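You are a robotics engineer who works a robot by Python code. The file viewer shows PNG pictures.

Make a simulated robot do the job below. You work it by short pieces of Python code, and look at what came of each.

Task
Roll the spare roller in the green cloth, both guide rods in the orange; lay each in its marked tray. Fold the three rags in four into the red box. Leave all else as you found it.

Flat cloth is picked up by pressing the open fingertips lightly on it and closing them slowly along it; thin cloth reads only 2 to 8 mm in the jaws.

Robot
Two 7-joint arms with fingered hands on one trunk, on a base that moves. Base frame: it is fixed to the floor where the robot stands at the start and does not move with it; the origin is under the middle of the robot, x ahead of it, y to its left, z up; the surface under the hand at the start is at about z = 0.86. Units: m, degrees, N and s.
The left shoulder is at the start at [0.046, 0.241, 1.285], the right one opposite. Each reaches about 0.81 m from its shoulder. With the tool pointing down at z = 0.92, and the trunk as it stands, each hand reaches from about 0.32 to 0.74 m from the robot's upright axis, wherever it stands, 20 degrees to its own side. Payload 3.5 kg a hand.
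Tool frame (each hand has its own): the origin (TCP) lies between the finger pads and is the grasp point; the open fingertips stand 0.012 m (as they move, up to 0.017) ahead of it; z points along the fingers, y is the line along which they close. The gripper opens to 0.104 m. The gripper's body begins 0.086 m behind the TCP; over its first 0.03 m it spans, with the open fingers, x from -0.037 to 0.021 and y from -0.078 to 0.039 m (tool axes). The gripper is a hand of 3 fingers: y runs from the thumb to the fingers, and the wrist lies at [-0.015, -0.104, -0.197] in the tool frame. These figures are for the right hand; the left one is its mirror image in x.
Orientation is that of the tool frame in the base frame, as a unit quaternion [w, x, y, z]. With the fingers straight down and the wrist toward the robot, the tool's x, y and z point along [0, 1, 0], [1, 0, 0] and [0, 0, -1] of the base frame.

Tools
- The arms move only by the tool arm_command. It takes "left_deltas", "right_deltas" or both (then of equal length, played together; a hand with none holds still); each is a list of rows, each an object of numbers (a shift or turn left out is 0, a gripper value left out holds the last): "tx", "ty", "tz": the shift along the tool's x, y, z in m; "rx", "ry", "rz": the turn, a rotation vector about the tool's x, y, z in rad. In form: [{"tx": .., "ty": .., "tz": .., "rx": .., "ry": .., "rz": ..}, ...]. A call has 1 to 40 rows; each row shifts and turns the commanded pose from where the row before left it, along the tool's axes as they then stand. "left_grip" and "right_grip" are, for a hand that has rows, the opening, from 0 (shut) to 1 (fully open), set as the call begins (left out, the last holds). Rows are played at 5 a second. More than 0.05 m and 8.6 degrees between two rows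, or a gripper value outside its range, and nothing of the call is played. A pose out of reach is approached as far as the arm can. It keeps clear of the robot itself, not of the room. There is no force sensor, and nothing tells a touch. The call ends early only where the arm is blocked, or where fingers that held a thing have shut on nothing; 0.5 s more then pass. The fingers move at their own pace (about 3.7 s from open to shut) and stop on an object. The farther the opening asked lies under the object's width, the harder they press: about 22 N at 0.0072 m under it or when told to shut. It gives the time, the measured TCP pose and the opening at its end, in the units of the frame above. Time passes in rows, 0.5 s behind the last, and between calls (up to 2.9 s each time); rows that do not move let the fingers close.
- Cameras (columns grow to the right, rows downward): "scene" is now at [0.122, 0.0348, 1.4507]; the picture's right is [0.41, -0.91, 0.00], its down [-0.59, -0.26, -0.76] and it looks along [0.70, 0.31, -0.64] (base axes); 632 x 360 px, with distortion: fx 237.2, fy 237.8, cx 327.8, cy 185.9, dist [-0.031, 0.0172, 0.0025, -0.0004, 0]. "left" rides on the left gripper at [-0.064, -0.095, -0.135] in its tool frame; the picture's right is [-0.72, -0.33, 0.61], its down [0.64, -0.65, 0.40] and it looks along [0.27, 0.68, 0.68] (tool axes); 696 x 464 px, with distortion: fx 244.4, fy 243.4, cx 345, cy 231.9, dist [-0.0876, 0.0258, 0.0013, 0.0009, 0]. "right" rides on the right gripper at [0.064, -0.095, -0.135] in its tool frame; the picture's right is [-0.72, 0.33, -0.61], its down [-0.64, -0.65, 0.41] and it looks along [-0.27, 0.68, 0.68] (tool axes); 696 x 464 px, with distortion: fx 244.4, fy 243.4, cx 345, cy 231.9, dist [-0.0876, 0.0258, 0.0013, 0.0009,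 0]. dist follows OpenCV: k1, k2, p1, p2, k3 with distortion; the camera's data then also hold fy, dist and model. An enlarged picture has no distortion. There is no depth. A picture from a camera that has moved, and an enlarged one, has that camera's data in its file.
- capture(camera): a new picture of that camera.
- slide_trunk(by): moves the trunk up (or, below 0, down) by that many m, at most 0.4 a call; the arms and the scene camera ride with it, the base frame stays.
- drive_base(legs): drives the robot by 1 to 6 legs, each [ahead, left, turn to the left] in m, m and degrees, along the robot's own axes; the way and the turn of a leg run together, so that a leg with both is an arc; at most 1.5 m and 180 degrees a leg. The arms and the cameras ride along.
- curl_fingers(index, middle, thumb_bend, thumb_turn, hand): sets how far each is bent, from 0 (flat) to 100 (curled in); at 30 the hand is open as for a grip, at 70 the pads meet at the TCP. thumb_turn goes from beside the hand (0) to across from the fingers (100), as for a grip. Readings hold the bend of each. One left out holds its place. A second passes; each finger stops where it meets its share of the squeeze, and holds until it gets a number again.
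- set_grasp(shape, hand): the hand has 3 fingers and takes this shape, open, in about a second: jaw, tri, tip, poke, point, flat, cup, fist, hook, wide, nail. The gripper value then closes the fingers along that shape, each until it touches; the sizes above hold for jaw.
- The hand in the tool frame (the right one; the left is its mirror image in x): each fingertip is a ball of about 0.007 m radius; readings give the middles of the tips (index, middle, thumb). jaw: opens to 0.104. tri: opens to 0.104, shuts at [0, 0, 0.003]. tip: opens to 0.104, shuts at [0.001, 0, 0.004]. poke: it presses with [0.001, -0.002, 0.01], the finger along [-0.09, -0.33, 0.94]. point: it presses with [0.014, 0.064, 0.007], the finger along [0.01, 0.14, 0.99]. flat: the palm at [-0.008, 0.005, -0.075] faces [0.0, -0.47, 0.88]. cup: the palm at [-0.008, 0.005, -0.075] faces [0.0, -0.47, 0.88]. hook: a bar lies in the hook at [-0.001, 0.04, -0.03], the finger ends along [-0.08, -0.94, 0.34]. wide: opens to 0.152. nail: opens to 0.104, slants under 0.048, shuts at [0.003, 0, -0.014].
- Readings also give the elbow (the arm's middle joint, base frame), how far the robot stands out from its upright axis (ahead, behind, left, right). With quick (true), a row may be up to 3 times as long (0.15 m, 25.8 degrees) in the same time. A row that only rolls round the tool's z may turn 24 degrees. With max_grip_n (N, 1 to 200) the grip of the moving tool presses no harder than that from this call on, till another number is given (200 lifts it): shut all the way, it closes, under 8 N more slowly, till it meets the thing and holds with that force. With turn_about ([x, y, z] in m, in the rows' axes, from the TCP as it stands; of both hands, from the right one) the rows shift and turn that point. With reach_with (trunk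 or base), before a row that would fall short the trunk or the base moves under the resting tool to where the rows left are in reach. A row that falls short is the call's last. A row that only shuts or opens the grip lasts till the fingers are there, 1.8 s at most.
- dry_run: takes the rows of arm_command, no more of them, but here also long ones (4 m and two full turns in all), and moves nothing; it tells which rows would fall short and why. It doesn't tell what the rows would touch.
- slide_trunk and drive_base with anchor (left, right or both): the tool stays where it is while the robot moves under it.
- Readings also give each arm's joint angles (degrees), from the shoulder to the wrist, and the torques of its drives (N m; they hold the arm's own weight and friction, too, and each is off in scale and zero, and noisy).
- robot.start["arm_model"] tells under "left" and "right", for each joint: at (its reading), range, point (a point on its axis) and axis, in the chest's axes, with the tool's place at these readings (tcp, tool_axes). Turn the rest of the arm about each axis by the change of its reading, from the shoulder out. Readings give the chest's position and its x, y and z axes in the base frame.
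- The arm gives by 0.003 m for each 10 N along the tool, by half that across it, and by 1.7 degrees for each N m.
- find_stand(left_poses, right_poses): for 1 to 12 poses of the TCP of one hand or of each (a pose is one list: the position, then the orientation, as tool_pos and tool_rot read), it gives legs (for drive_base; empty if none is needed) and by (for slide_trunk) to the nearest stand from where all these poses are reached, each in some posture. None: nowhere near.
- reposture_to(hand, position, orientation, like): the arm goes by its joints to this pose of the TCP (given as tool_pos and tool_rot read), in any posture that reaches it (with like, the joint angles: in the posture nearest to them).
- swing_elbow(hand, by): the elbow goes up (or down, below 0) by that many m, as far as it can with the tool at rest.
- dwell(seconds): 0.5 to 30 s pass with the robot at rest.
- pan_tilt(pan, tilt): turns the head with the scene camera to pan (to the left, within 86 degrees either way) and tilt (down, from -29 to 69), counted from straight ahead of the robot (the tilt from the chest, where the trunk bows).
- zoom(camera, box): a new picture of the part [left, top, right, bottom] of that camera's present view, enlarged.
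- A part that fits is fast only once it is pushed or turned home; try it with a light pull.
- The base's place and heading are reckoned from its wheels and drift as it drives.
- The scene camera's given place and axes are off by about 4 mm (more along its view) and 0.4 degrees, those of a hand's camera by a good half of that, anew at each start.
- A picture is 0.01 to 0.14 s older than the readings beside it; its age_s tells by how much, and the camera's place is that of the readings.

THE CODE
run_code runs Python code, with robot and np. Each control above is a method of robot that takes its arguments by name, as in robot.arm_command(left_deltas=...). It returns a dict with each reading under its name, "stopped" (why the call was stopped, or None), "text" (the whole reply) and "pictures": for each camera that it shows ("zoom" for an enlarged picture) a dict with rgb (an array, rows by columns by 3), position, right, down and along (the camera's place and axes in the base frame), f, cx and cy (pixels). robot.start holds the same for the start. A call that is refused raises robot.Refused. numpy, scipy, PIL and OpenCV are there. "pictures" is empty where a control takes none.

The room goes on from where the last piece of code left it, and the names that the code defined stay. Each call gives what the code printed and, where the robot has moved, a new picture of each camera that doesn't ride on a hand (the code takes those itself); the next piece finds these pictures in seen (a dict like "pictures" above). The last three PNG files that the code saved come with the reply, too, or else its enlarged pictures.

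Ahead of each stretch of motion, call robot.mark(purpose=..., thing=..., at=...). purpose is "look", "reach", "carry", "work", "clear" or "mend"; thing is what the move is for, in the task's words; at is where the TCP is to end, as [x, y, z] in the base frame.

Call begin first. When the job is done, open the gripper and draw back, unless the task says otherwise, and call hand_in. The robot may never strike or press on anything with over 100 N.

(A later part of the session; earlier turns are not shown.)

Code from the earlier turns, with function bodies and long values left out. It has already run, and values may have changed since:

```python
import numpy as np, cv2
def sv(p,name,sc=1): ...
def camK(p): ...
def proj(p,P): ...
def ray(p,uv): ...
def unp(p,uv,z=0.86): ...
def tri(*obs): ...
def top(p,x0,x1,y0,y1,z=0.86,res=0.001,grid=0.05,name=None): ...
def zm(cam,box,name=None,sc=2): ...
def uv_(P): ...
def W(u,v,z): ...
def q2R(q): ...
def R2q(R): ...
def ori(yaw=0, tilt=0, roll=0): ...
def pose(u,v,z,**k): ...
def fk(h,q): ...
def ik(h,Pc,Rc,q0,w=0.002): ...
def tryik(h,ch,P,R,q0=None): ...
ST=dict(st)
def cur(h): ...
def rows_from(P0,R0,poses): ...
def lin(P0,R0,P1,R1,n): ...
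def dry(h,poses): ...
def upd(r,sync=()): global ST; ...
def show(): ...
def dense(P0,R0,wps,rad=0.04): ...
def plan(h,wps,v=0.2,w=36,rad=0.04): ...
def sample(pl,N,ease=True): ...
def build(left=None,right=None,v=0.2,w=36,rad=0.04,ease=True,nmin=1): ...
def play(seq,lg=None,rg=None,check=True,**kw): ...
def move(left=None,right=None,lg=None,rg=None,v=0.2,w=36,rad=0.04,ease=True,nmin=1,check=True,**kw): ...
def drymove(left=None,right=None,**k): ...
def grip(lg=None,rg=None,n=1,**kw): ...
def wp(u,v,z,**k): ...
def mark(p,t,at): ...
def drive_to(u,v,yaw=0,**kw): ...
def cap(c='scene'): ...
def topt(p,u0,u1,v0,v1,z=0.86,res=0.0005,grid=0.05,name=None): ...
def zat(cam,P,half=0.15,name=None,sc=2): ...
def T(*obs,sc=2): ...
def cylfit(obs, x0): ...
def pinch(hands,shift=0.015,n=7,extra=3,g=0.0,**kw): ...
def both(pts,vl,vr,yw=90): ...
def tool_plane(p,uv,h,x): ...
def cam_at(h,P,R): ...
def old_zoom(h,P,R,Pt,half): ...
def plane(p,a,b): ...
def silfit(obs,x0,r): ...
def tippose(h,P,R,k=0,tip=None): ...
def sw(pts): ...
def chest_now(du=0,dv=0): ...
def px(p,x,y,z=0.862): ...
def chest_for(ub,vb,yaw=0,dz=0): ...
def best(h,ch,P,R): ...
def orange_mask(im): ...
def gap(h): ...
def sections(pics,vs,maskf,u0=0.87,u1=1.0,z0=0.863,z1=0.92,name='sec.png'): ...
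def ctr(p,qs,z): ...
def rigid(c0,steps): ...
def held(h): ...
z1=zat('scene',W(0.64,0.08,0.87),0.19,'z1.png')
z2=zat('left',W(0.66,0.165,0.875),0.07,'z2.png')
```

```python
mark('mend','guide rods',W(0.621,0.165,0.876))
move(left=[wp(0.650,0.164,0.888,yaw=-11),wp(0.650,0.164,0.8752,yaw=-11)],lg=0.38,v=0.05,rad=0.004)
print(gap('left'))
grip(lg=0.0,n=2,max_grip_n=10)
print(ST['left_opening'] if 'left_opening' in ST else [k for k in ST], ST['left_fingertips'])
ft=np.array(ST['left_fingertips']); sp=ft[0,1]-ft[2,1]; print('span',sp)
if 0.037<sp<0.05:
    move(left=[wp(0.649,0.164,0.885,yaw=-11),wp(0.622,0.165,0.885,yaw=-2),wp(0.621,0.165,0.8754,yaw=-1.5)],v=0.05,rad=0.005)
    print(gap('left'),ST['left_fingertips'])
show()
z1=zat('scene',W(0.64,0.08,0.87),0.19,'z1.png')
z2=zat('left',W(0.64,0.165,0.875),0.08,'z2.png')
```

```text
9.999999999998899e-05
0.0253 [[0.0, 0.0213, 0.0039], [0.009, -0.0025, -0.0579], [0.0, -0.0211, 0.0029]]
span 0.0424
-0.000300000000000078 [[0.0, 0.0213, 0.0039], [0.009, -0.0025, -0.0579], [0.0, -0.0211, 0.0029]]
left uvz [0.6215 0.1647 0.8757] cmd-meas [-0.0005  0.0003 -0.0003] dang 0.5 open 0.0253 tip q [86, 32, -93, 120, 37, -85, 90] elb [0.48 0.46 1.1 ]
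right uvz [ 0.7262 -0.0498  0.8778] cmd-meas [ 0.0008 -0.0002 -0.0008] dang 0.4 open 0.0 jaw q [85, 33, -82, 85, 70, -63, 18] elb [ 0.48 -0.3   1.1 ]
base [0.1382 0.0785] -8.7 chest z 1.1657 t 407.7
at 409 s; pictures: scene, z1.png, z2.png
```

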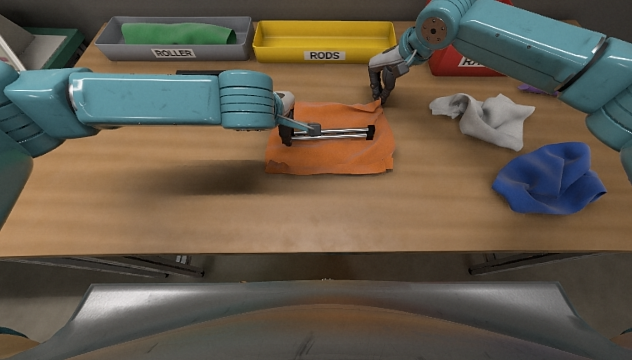

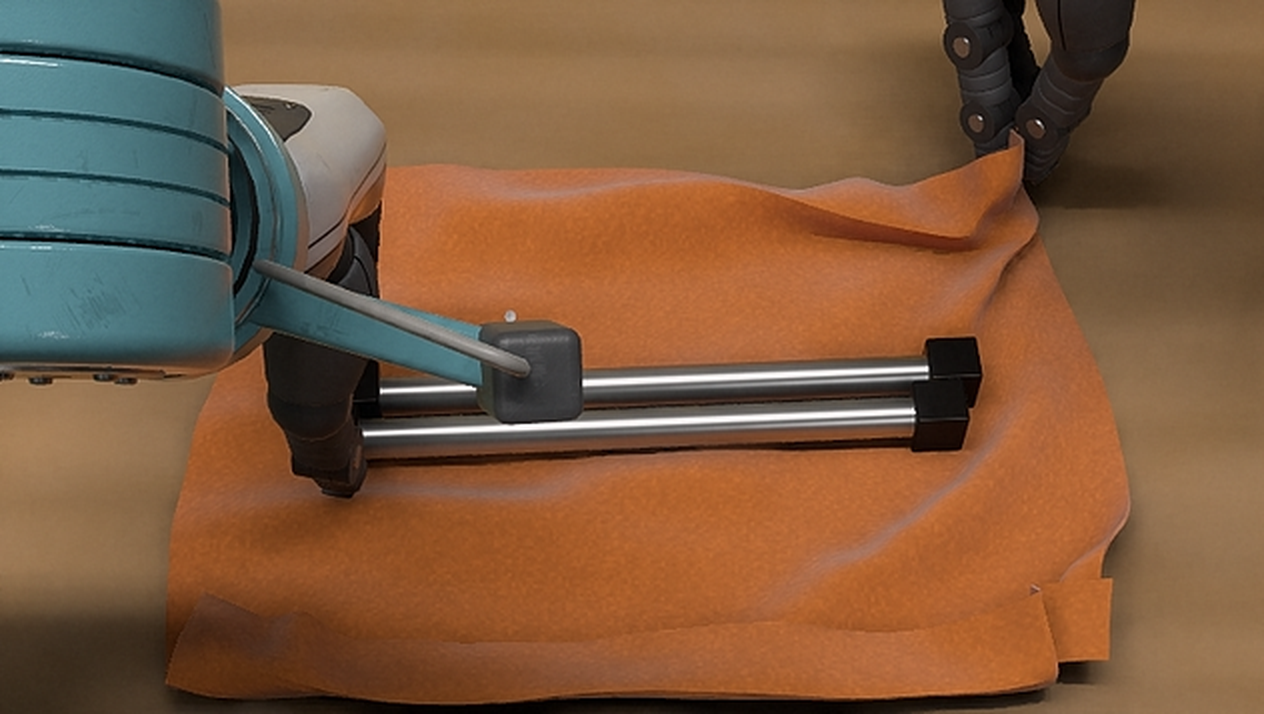

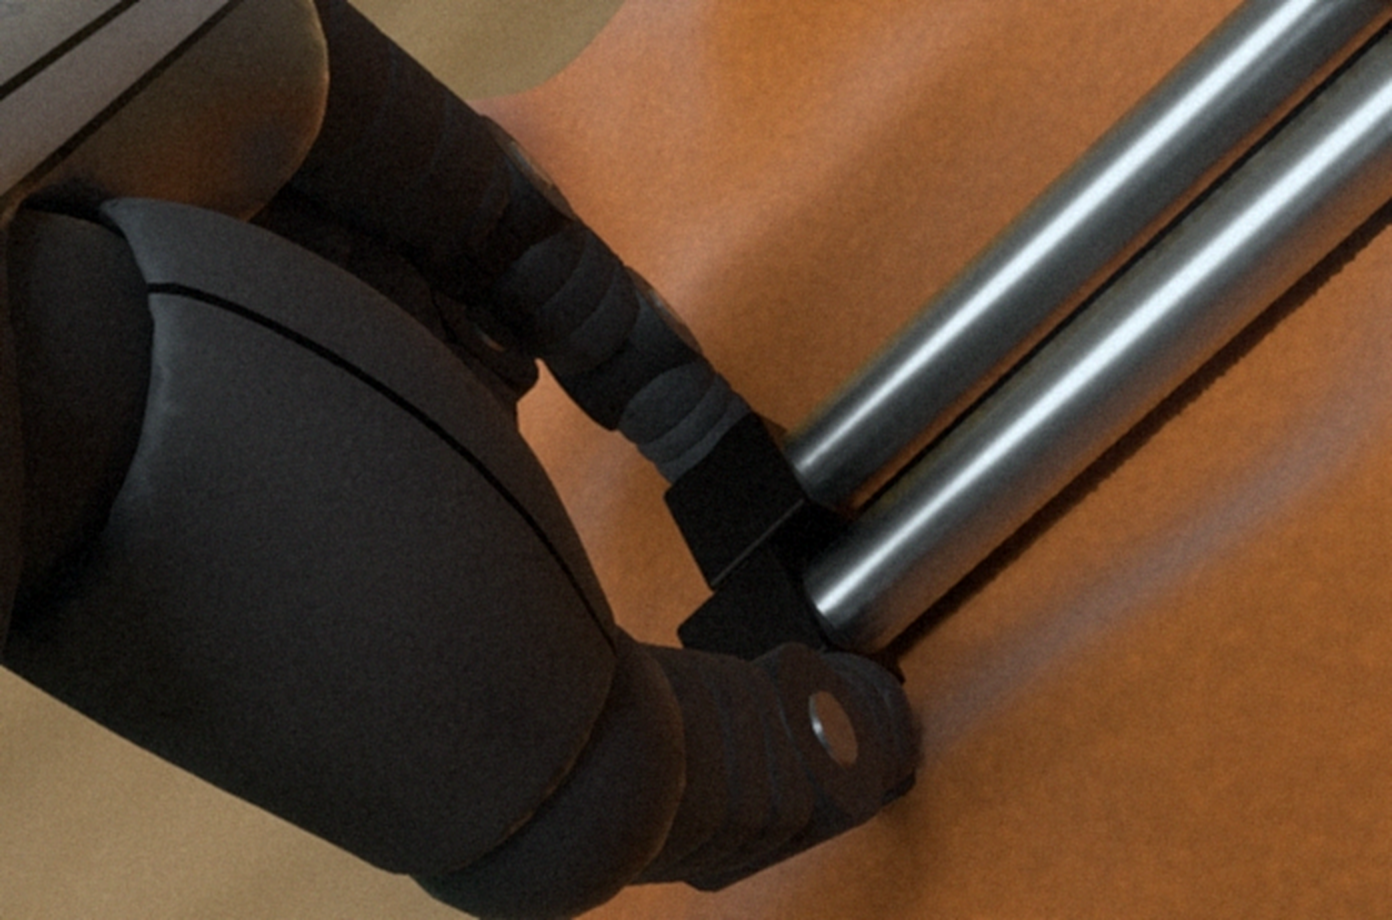

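```python
mark('reach','orange cloth',W(0.715,0.175,0.895))
grip(lg=0.38,n=1,max_grip_n=200)
move(left=[wp(0.621,0.165,0.895,yaw=-2),wp(0.655,0.17,0.915,yaw=-35)],v=0.12,rad=0.012)
upd(robot.set_grasp(shape='jaw',hand='left'))
move(left=[wp(0.70,0.175,0.91,yaw=-75),wp(0.712,0.175,0.897,yaw=-88)],lg=0.35,v=0.08,nmin=10)
show(); print(held('right'))
z1=zat('scene',W(0.65,0.08,0.87),0.19,'z1.png')
z2=zat('left',W(0.69,0.17,0.87),0.08,'z2.png')
a2=zat('right',W(0.70,0.16,0.87),0.08,'a2.png')
```

```text
left uvz [0.7116 0.1746 0.8972] cmd-meas [ 0.0004  0.0004 -0.0002] dang 0.5 open 0.0376 jaw q [87, 28, -82, 68, 110, -65, -56] elb [0.49 0.44 1.11]
right uvz [ 0.7263 -0.0499  0.8777] cmd-meas [ 0.0007 -0.0001 -0.0007] dang 0.4 open 0.0 jaw q [85, 33, -82, 84, 70, -63, 18] elb [ 0.48 -0.3   1.1 ]
base [0.1382 0.0785] -8.7 chest z 1.166 t 415.3
(0.0108, 0.0056, 0.0037)
at 415 s; pictures: scene, z1.png, z2.png, a2.png
```

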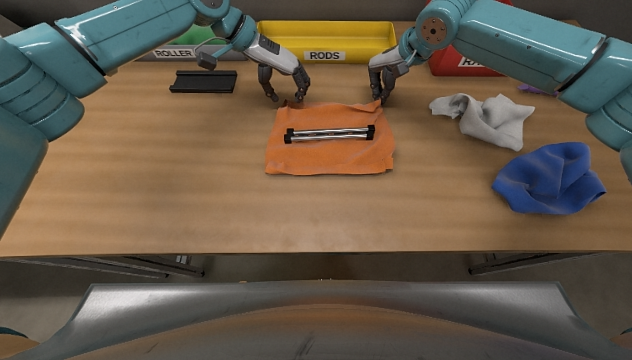

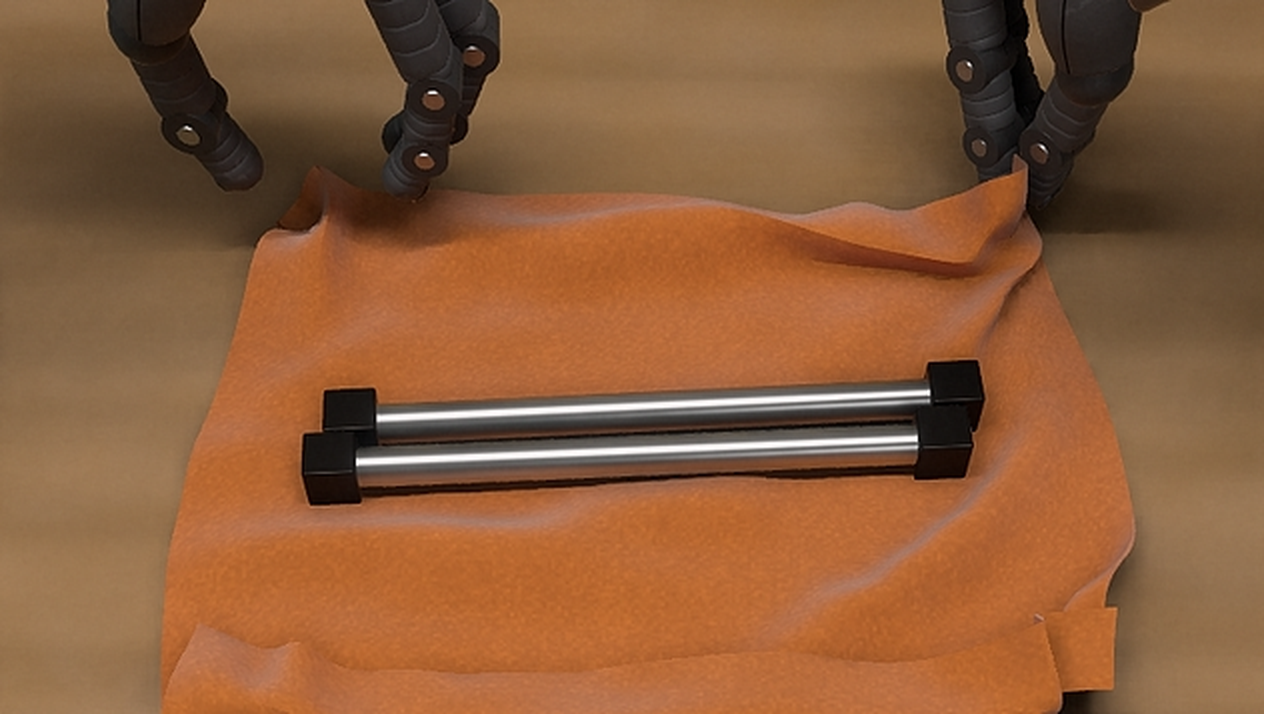

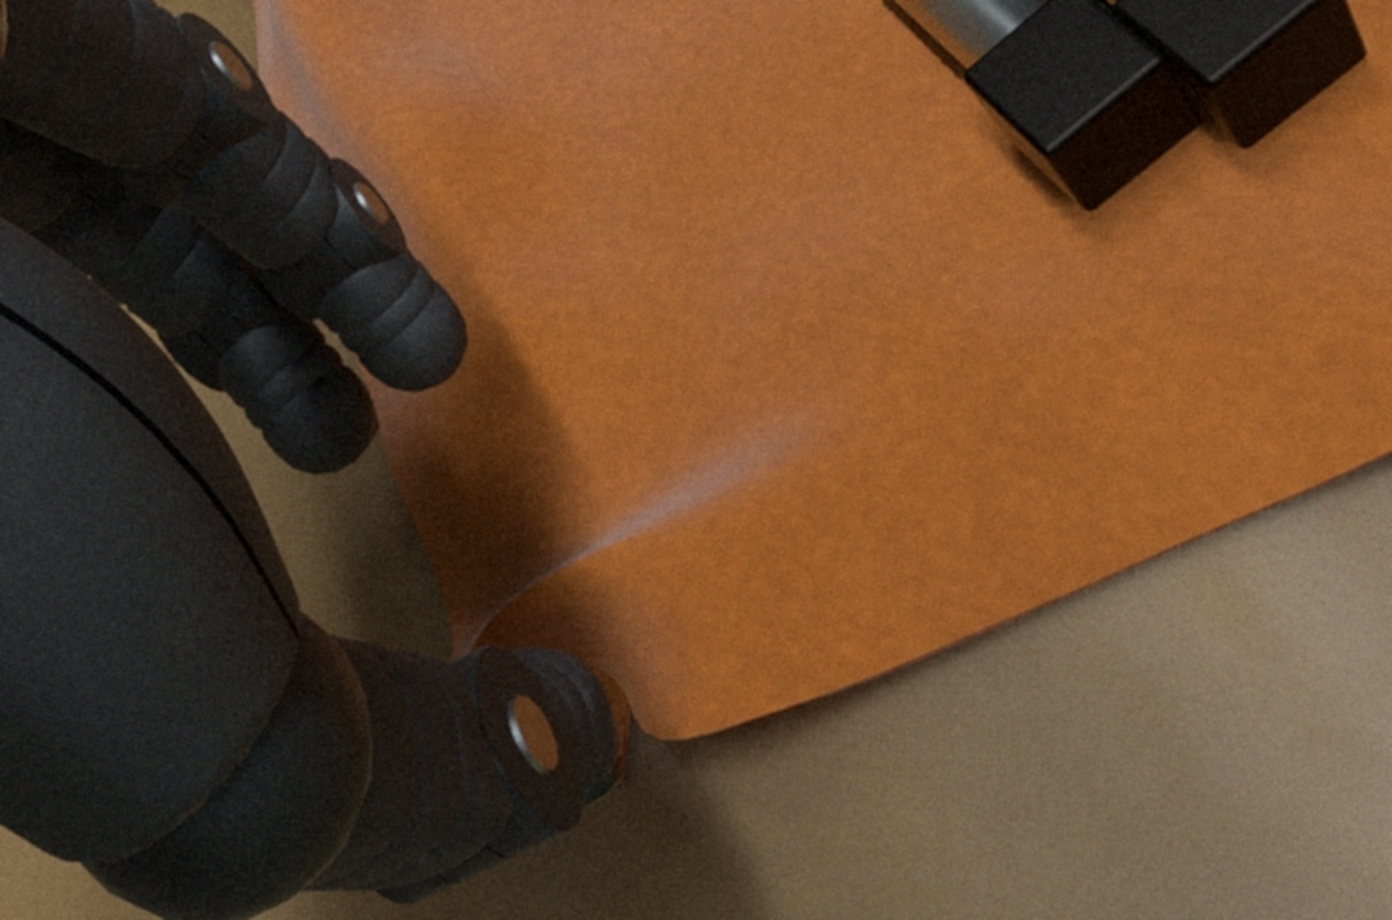

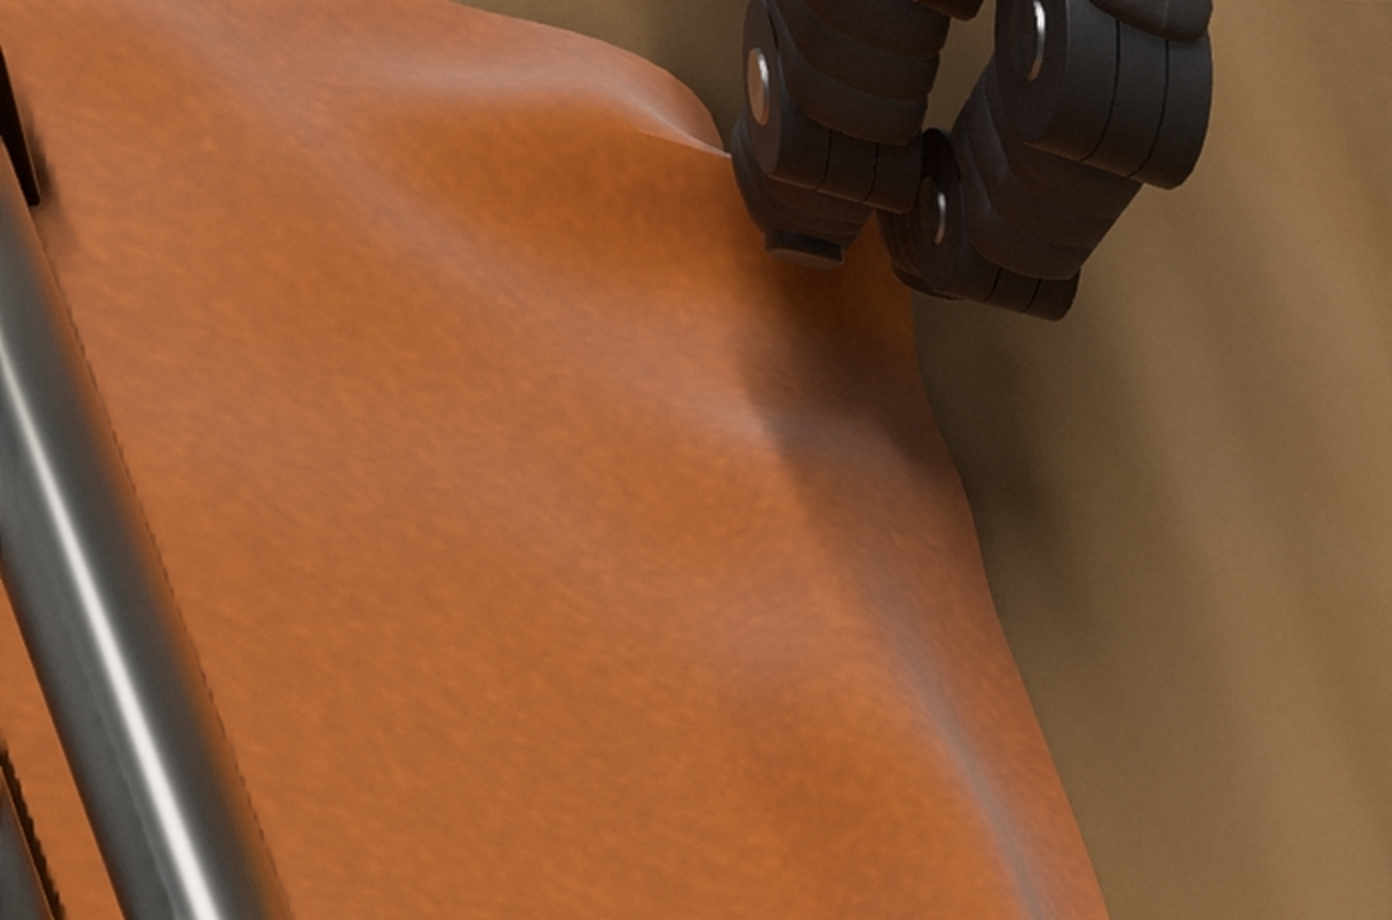

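```python
T((z1,(317,167)),(z2,(458,660)))
T((z1,(262,238)),(z2,(675,740)))
for q in [(390,460),(415,520),(450,620)]:
    print(q,[np.round(px(z2,*q,z=z)[:2],3).tolist() for z in (0.862,0.872)])
for q in [(325,390),(375,388),(302,466),(355,464),(928,362),(979,360),(918,440),(972,438)]:
    print(q,np.round(px(z1,*q,z=0.877),4))
```

```text
[0.7221 0.1816 0.8811] [0.0008, 0.0008]
[0.7058 0.1994 0.8683] [0.002, 0.002]
(390, 460) [[0.731, 0.137], [0.726, 0.144]]
(415, 520) [[0.731, 0.148], [0.726, 0.155]]
(450, 620) [[0.732, 0.164], [0.727, 0.17]]
(325, 390) [0.6347 0.1733 0.877 ]
(375, 388) [0.6355 0.1583 0.877 ]
(302, 466) [0.6066 0.1779 0.877 ]
(355, 464) [0.6074 0.1624 0.877 ]
(928, 362) [ 0.6456 -0.0084  0.877 ]
(979, 360) [ 0.6464 -0.0239  0.877 ]
(918, 440) [ 0.6163 -0.0033  0.877 ]
(972, 438) [ 0.617  -0.0194  0.877 ]
at 415 s; pictures: none, as the robot has not moved
```

```python
mark('reach','orange cloth',W(0.717,0.178,0.871))
move(left=[wp(0.717,0.179,0.888,yaw=-88),wp(0.717,0.179,0.8708,yaw=-88)],v=0.06,rad=0.005,lg=0.32)
print(gap('left'))
pinch(['left'],0.0,n=6,extra=2)
print(held('left'),held('right'))
L=[wp(0.705,0.181,0.897,yaw=-88,roll=8),wp(0.66,0.182,0.926,yaw=-88,roll=22),wp(0.612,0.182,0.916,yaw=-88,roll=36),wp(0.586,0.182,0.897,yaw=-88,roll=44),wp(0.579,0.182,0.886,yaw=-88,roll=46)]
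R=[wp(0.712,-0.052,0.902,yaw=35,tilt=-5),wp(0.662,-0.053,0.93,yaw=35,tilt=2),wp(0.610,-0.053,0.918,yaw=35,tilt=8),wp(0.580,-0.053,0.897,yaw=35,tilt=12),wp(0.572,-0.053,0.885,yaw=35,tilt=14)]
if held('left')[1]>0.008:
    mark('work','orange cloth',W(0.579,0.182,0.886))
    move(left=L,right=R,v=0.09,w=30,rad=0.015)
show(); print(held('left'),held('right'))
z1=zat('scene',W(0.61,0.08,0.88),0.17,'z1.png')
z2=zat('left',W(0.60,0.15,0.88),0.09,'z2.png')
z3=zat('right',W(0.60,0.03,0.88),0.12,'z3.png')
```

```text
-0.0014999999999999458
(0.0138, 0.0118, 0.0101) (0.0108, 0.0056, 0.0037)
left uvz [0.5794 0.1817 0.8863] cmd-meas [-0.0004  0.0003 -0.0003] dang 0.3 open 0.0 jaw q [69, 55, -89, 137, 15, -47, -1] elb [0.39 0.55 1.06]
right uvz [ 0.5721 -0.0529  0.8859] cmd-meas [-0.0001 -0.0001 -0.0009] dang 0.1 open 0.0 jaw q [64, 62, -79, 137, 25, -52, 54] elb [ 0.36 -0.41  1.07]
base [0.1382 0.0785] -8.7 chest z 1.1671 t 423.3
(0.0136, 0.0108, 0.0091) (0.0107, 0.0059, 0.004)
at 423 s; pictures: scene, z1.png, z2.png, z3.png
```

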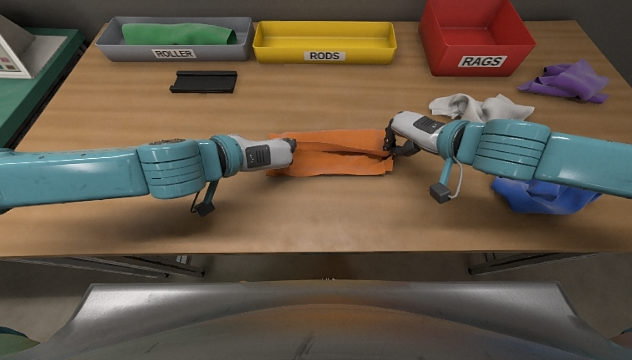

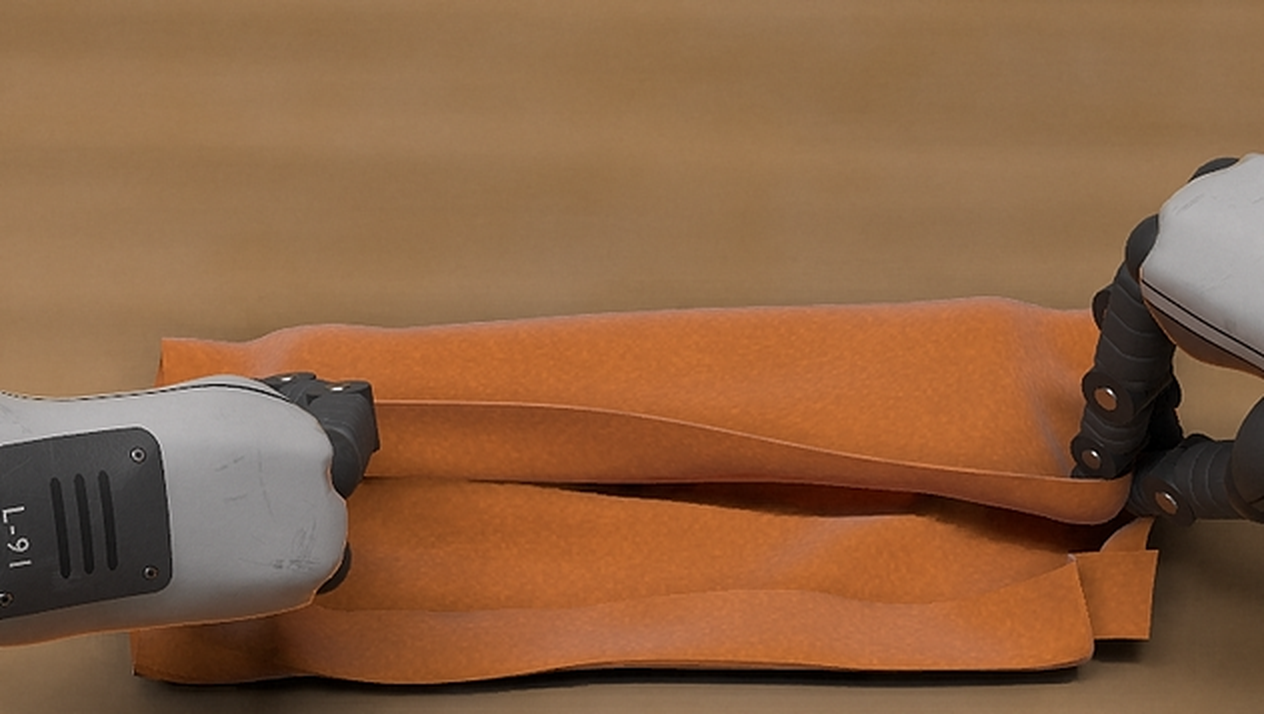

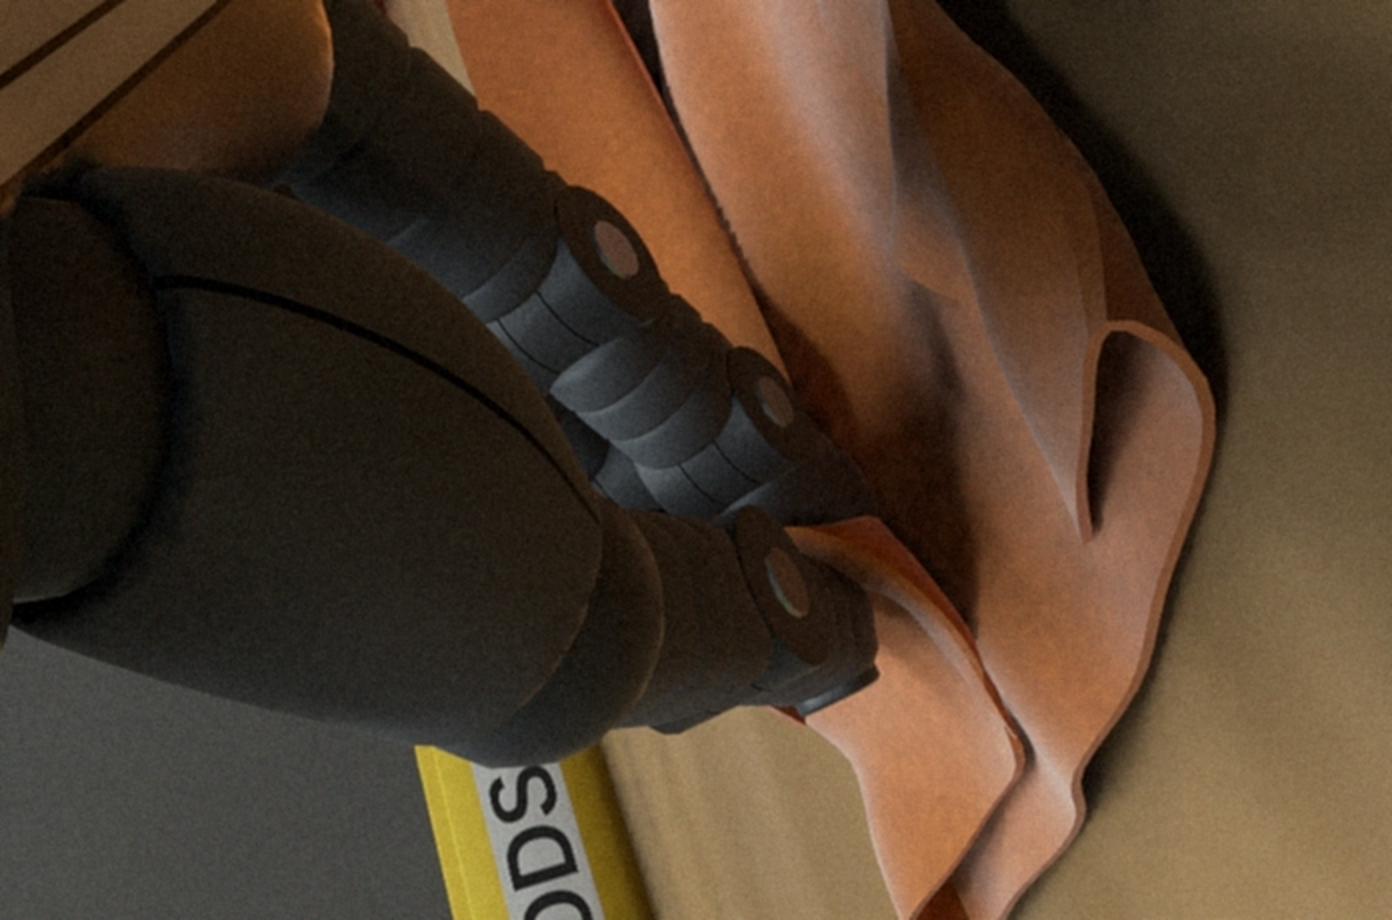

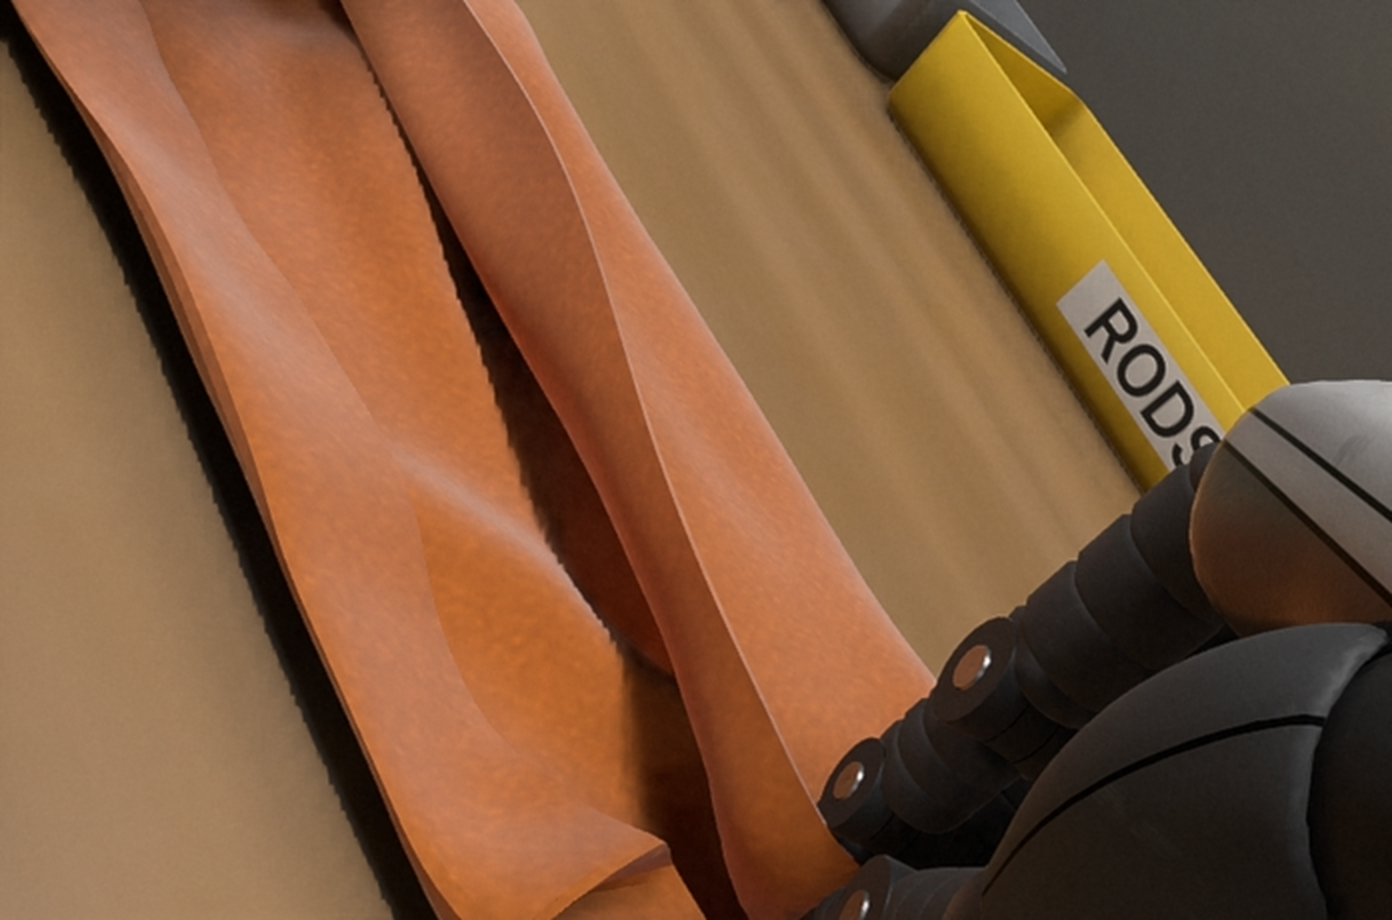

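```python
mark('clear','orange cloth',W(0.545,0.19,0.91))
move(left=[wp(0.576,0.182,0.881,yaw=-88,roll=46)],right=[wp(0.569,-0.053,0.879,yaw=35,tilt=14)],v=0.04)
grip(lg=0.2,rg=0.2,n=1)
move(left=[wp(0.560,0.183,0.892,yaw=-88,roll=40),wp(0.548,0.187,0.912,yaw=-88,roll=15),wp(0.545,0.19,0.912,yaw=-88)],
     right=[wp(0.556,-0.055,0.890,yaw=45,tilt=8),wp(0.548,-0.045,0.912,yaw=72,tilt=2),wp(0.545,-0.035,0.912,yaw=88)],v=0.08,w=36,rad=0.01)
show()
z1=zat('scene',W(0.58,0.08,0.87),0.17,'z1.png')
z2=zat('left',W(0.57,0.19,0.87),0.075,'z2.png')
z3=zat('right',W(0.57,-0.04,0.87),0.075,'z3.png')
```

```text
left uvz [0.5445 0.1903 0.912 ] cmd-meas [ 0.0005 -0.0003  0.    ] dang 0.3 open 0.0211 jaw q [90, 52, -89, 119, 96, -53, -26] elb [0.42 0.54 1.13]
right uvz [ 0.5449 -0.0346  0.9124] cmd-meas [ 0.0001 -0.0004 -0.0004] dang 0.2 open 0.021 jaw q [87, 53, -86, 120, 97, -55, -27] elb [ 0.42 -0.38  1.12]
base [0.1382 0.0785] -8.7 chest z 1.1656 t 427.7
at 428 s; pictures: scene, z1.png, z2.png, z3.png
```

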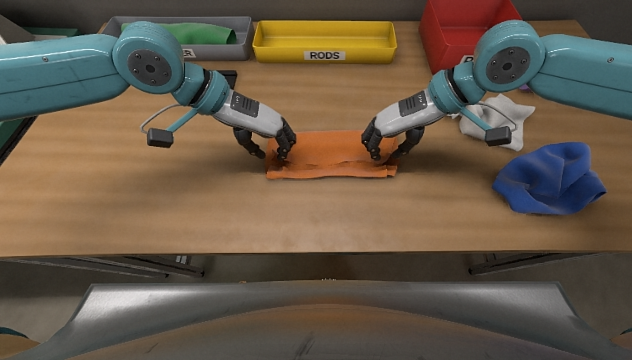

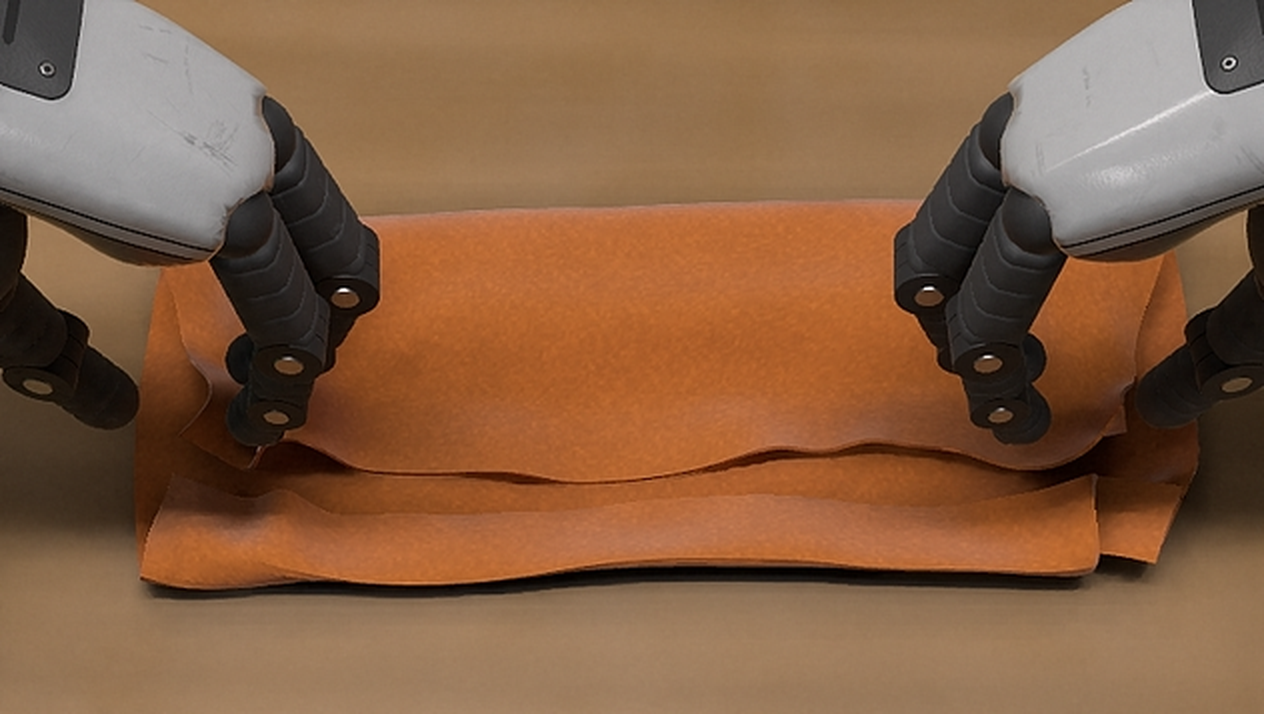

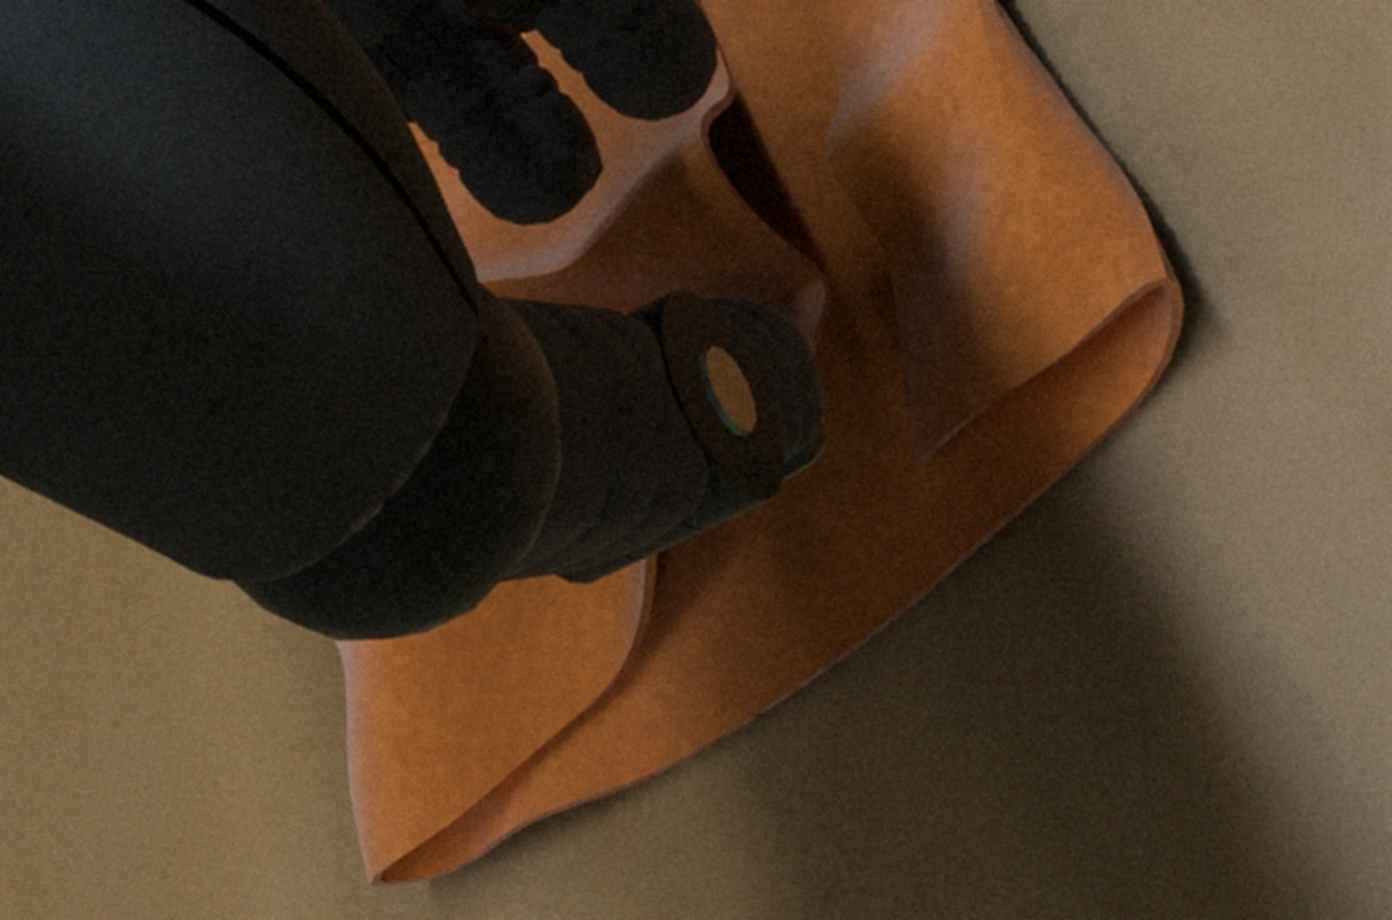

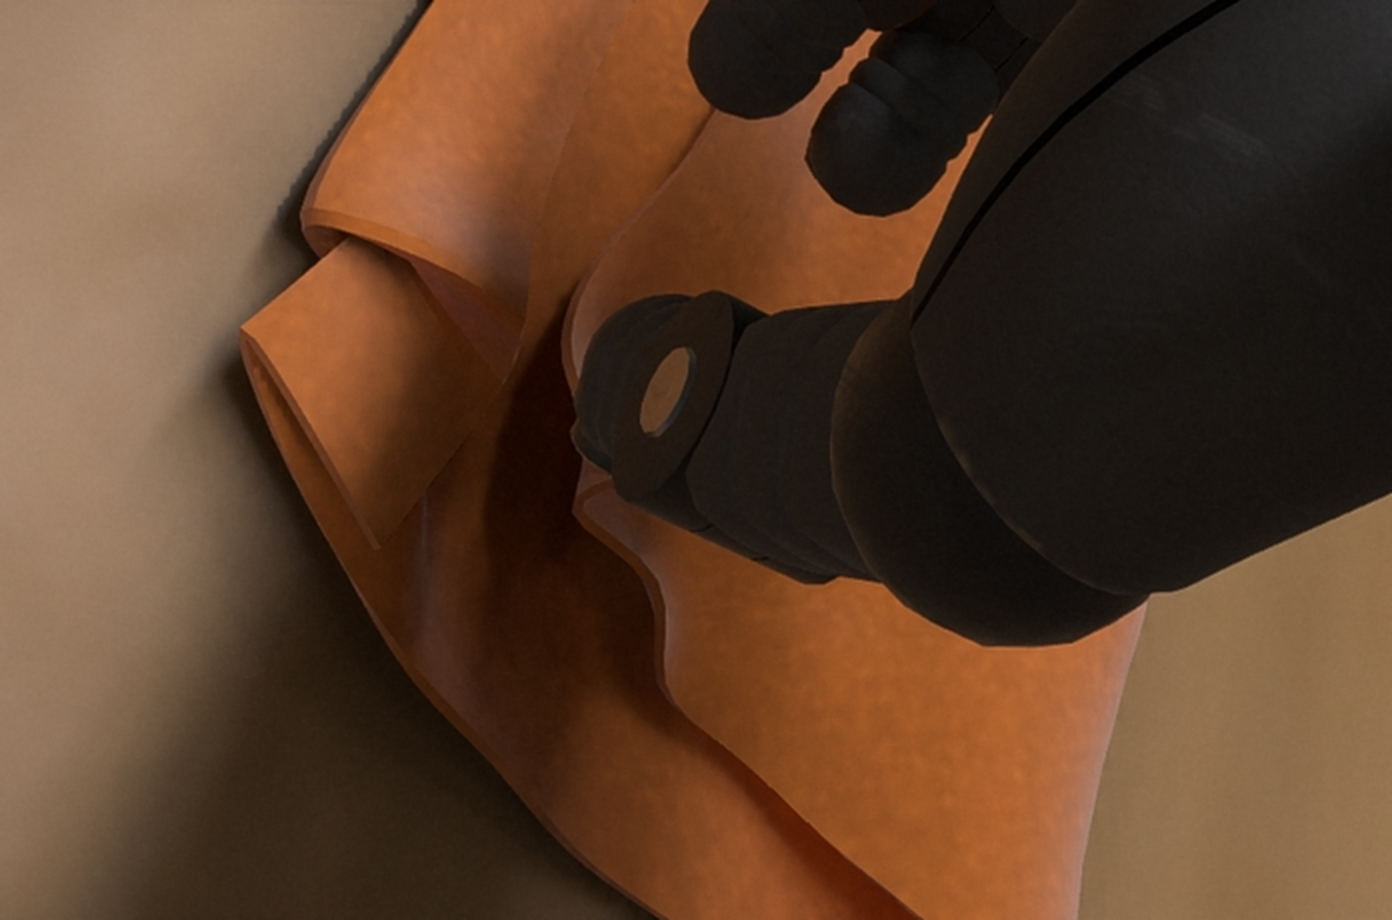

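```python
for a,b in [((172,480),(922,462)),((142,578),(1172,283)),((283,490),(828,155)),((248,468),(825,285)),((268,447),(708,120))]:
    T((z1,a),(z2,b))
print()
for a,b in [((1182,487),(378,548)),((1158,562),(242,332)),((1095,572),(303,215)),((1097,476),(527,315)),((1126,432),(576,512))]:
    T((z1,a),(z3,b))
for q in [(400,517),(400,582),(700,495),(700,560),(950,505),(950,567),(600,482),(400,472),(900,445)]:
    print(q,[np.round(px(z1,*q,z=z)[:2],3).tolist() for z in (0.864,0.872)])
for q in [(400,213),(650,203),(890,198)]:
    print(q,[np.round(px(z1,*q,z=z)[:2],3).tolist() for z in (0.874,0.88)])
```

```text
[0.5468 0.2041 0.8654] [0.0008, 0.0008]
[0.5127 0.2064 0.8731] [0.0005, 0.0005]
[0.5381 0.1723 0.8742] [0.0004, 0.0004]
[0.5469 0.183  0.8703] [0.0002, 0.0002]
[0.5404 0.173  0.8935] [0.0014, 0.0014]

[ 0.543  -0.0661  0.8647] [0.0013, 0.0013]
[ 0.5187 -0.0561  0.8674] [0.0014, 0.0014]
[ 0.5184 -0.0405  0.8631] [0.0011, 0.0011]
[ 0.5421 -0.0409  0.8736] [0.0003, 0.0003]
[ 0.5606 -0.0526  0.8656] [0.0005, 0.0005]
(400, 517) [[0.535, 0.143], [0.531, 0.142]]
(400, 582) [[0.516, 0.142], [0.512, 0.141]]
(700, 495) [[0.542, 0.063], [0.538, 0.063]]
(700, 560) [[0.522, 0.063], [0.518, 0.064]]
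(950, 505) [[0.539, -0.004], [0.535, -0.002]]
(950, 567) [[0.52, -0.002], [0.516, -0.001]]
(600, 482) [[0.546, 0.09], [0.541, 0.09]]
(400, 472) [[0.549, 0.144], [0.544, 0.142]]
(900, 445) [[0.558, 0.009], [0.553, 0.01]]
(400, 213) [[0.628, 0.147], [0.624, 0.146]]
(650, 203) [[0.632, 0.076], [0.627, 0.076]]
(890, 198) [[0.634, 0.008], [0.629, 0.009]]
at 428 s; pictures: none, as the robot has not moved
```

```python
def tips(h,w=None):
    ft=np.array(ST[h+'_fingertips'])
    if w is None: P,Rm=cur(h)
    else: P,Rm=w
    M=Rm.as_matrix() if hasattr(Rm,'as_matrix') else np.array(Rm)
    return np.array([uv_(P+M@f) for f in ft])
w=wp(0.55,0.177,0.873,yaw=-90,roll=14,tilt=2); print(type(w),[type(x) for x in w])
mark('work','orange cloth',W(0.49,0.177,0.873))
move(left=[wp(0.549,0.177,0.895,yaw=-90,roll=14,tilt=2)],right=[wp(0.552,-0.033,0.895,yaw=90,roll=-14,tilt=2)],lg=0.35,rg=0.35,v=0.06,nmin=3)
for h in ('left','right'): print(h,np.round(tips(h),4), ST[h+'_fingertips'])
for h,s,v in (('left',1,0.177),('right',-1,-0.033)):
    print(np.round(tips(h,wp(0.549,v,0.874,yaw=-90*s,roll=14*s,tilt=2)),4))
    print(np.round(tips(h,wp(0.50,v,0.873,yaw=-90*s,roll=4*s,tilt=1)),4))
z1=zat('scene',W(0.57,0.08,0.87),0.17,'z1.png')
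```

```text
<class 'tuple'> [<class 'numpy.ndarray'>, <class 'scipy.spatial.transform._rotation.Rotation'>]
left [[0.5433 0.152  0.8907]
 [0.5597 0.1512 0.8939]
 [0.5487 0.2029 0.8906]] [[-0.0057, 0.0247, 0.0035], [0.011, 0.0255, 0.0044], [-0.0002, -0.0262, 0.0034]]
right [[ 0.5466 -0.0073  0.8915]
 [ 0.5639 -0.0063  0.8954]
 [ 0.5519 -0.0587  0.8923]] [[0.0059, 0.0253, 0.0041], [-0.0118, 0.0264, 0.0046], [0.0003, -0.0261, 0.0028]]
[[0.5443 0.1521 0.8701]
 [0.5607 0.1515 0.8733]
 [0.5496 0.2031 0.8697]]
[[0.4946 0.1522 0.8695]
 [0.5113 0.1514 0.8698]
 [0.5    0.2031 0.8691]]
[[ 0.5443 -0.0075  0.8695]
 [ 0.5616 -0.0066  0.8733]
 [ 0.5494 -0.059   0.8703]]
[[ 0.4944 -0.0076  0.8689]
 [ 0.5121 -0.0065  0.8697]
 [ 0.4999 -0.059   0.8697]]
at 429 s; pictures: scene, z1.png
```

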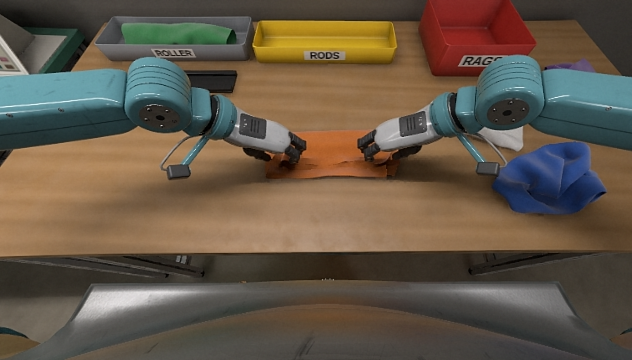

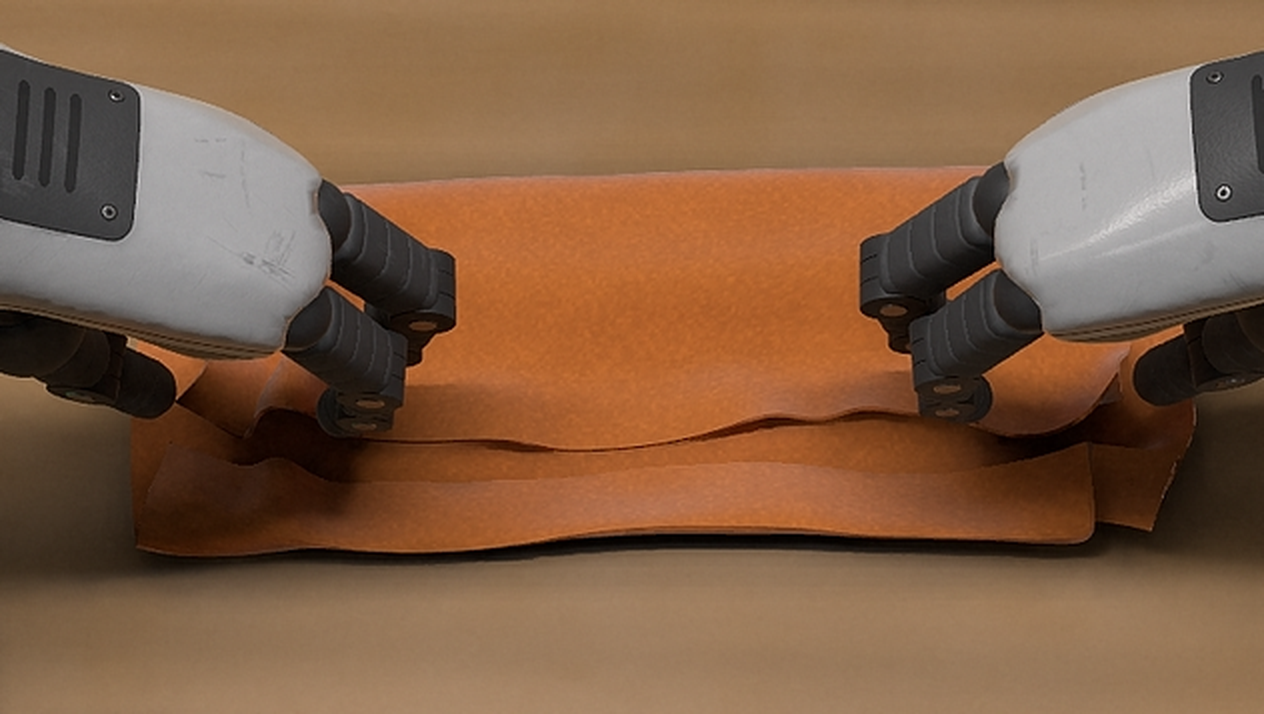

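```python
move(left=[wp(0.549,0.177,0.8733,yaw=-90,roll=14,tilt=1.5)],right=[wp(0.551,-0.033,0.8736,yaw=90,roll=-14,tilt=3)],v=0.05)
print(gap('left'),gap('right'))
move(left=[wp(0.514,0.177,0.8729,yaw=-90,roll=9,tilt=1)],right=[wp(0.516,-0.033,0.8731,yaw=90,roll=-9,tilt=2.5)],v=0.05)
print(gap('left'),gap('right'))
for h in ('left','right'): print(h,np.round(tips(h),4))
z1=zat('scene',W(0.56,0.08,0.87),0.17,'z1.png')
z2=zat('left',W(0.54,0.18,0.87),0.075,'z2.png')
z3=zat('right',W(0.54,-0.03,0.87),0.075,'z3.png')
```

```text
-9.999999999998899e-05 -0.00039999999999995595
-0.00019999999999997797 -0.0008000000000000229
left [[0.509  0.1525 0.8692]
 [0.5256 0.1518 0.871 ]
 [0.5145 0.2034 0.8693]]
right [[ 0.5108 -0.0072  0.87  ]
 [ 0.5284 -0.0062  0.8724]
 [ 0.5167 -0.0587  0.869 ]]
at 432 s; pictures: scene, z1.png, z2.png, z3.png
```

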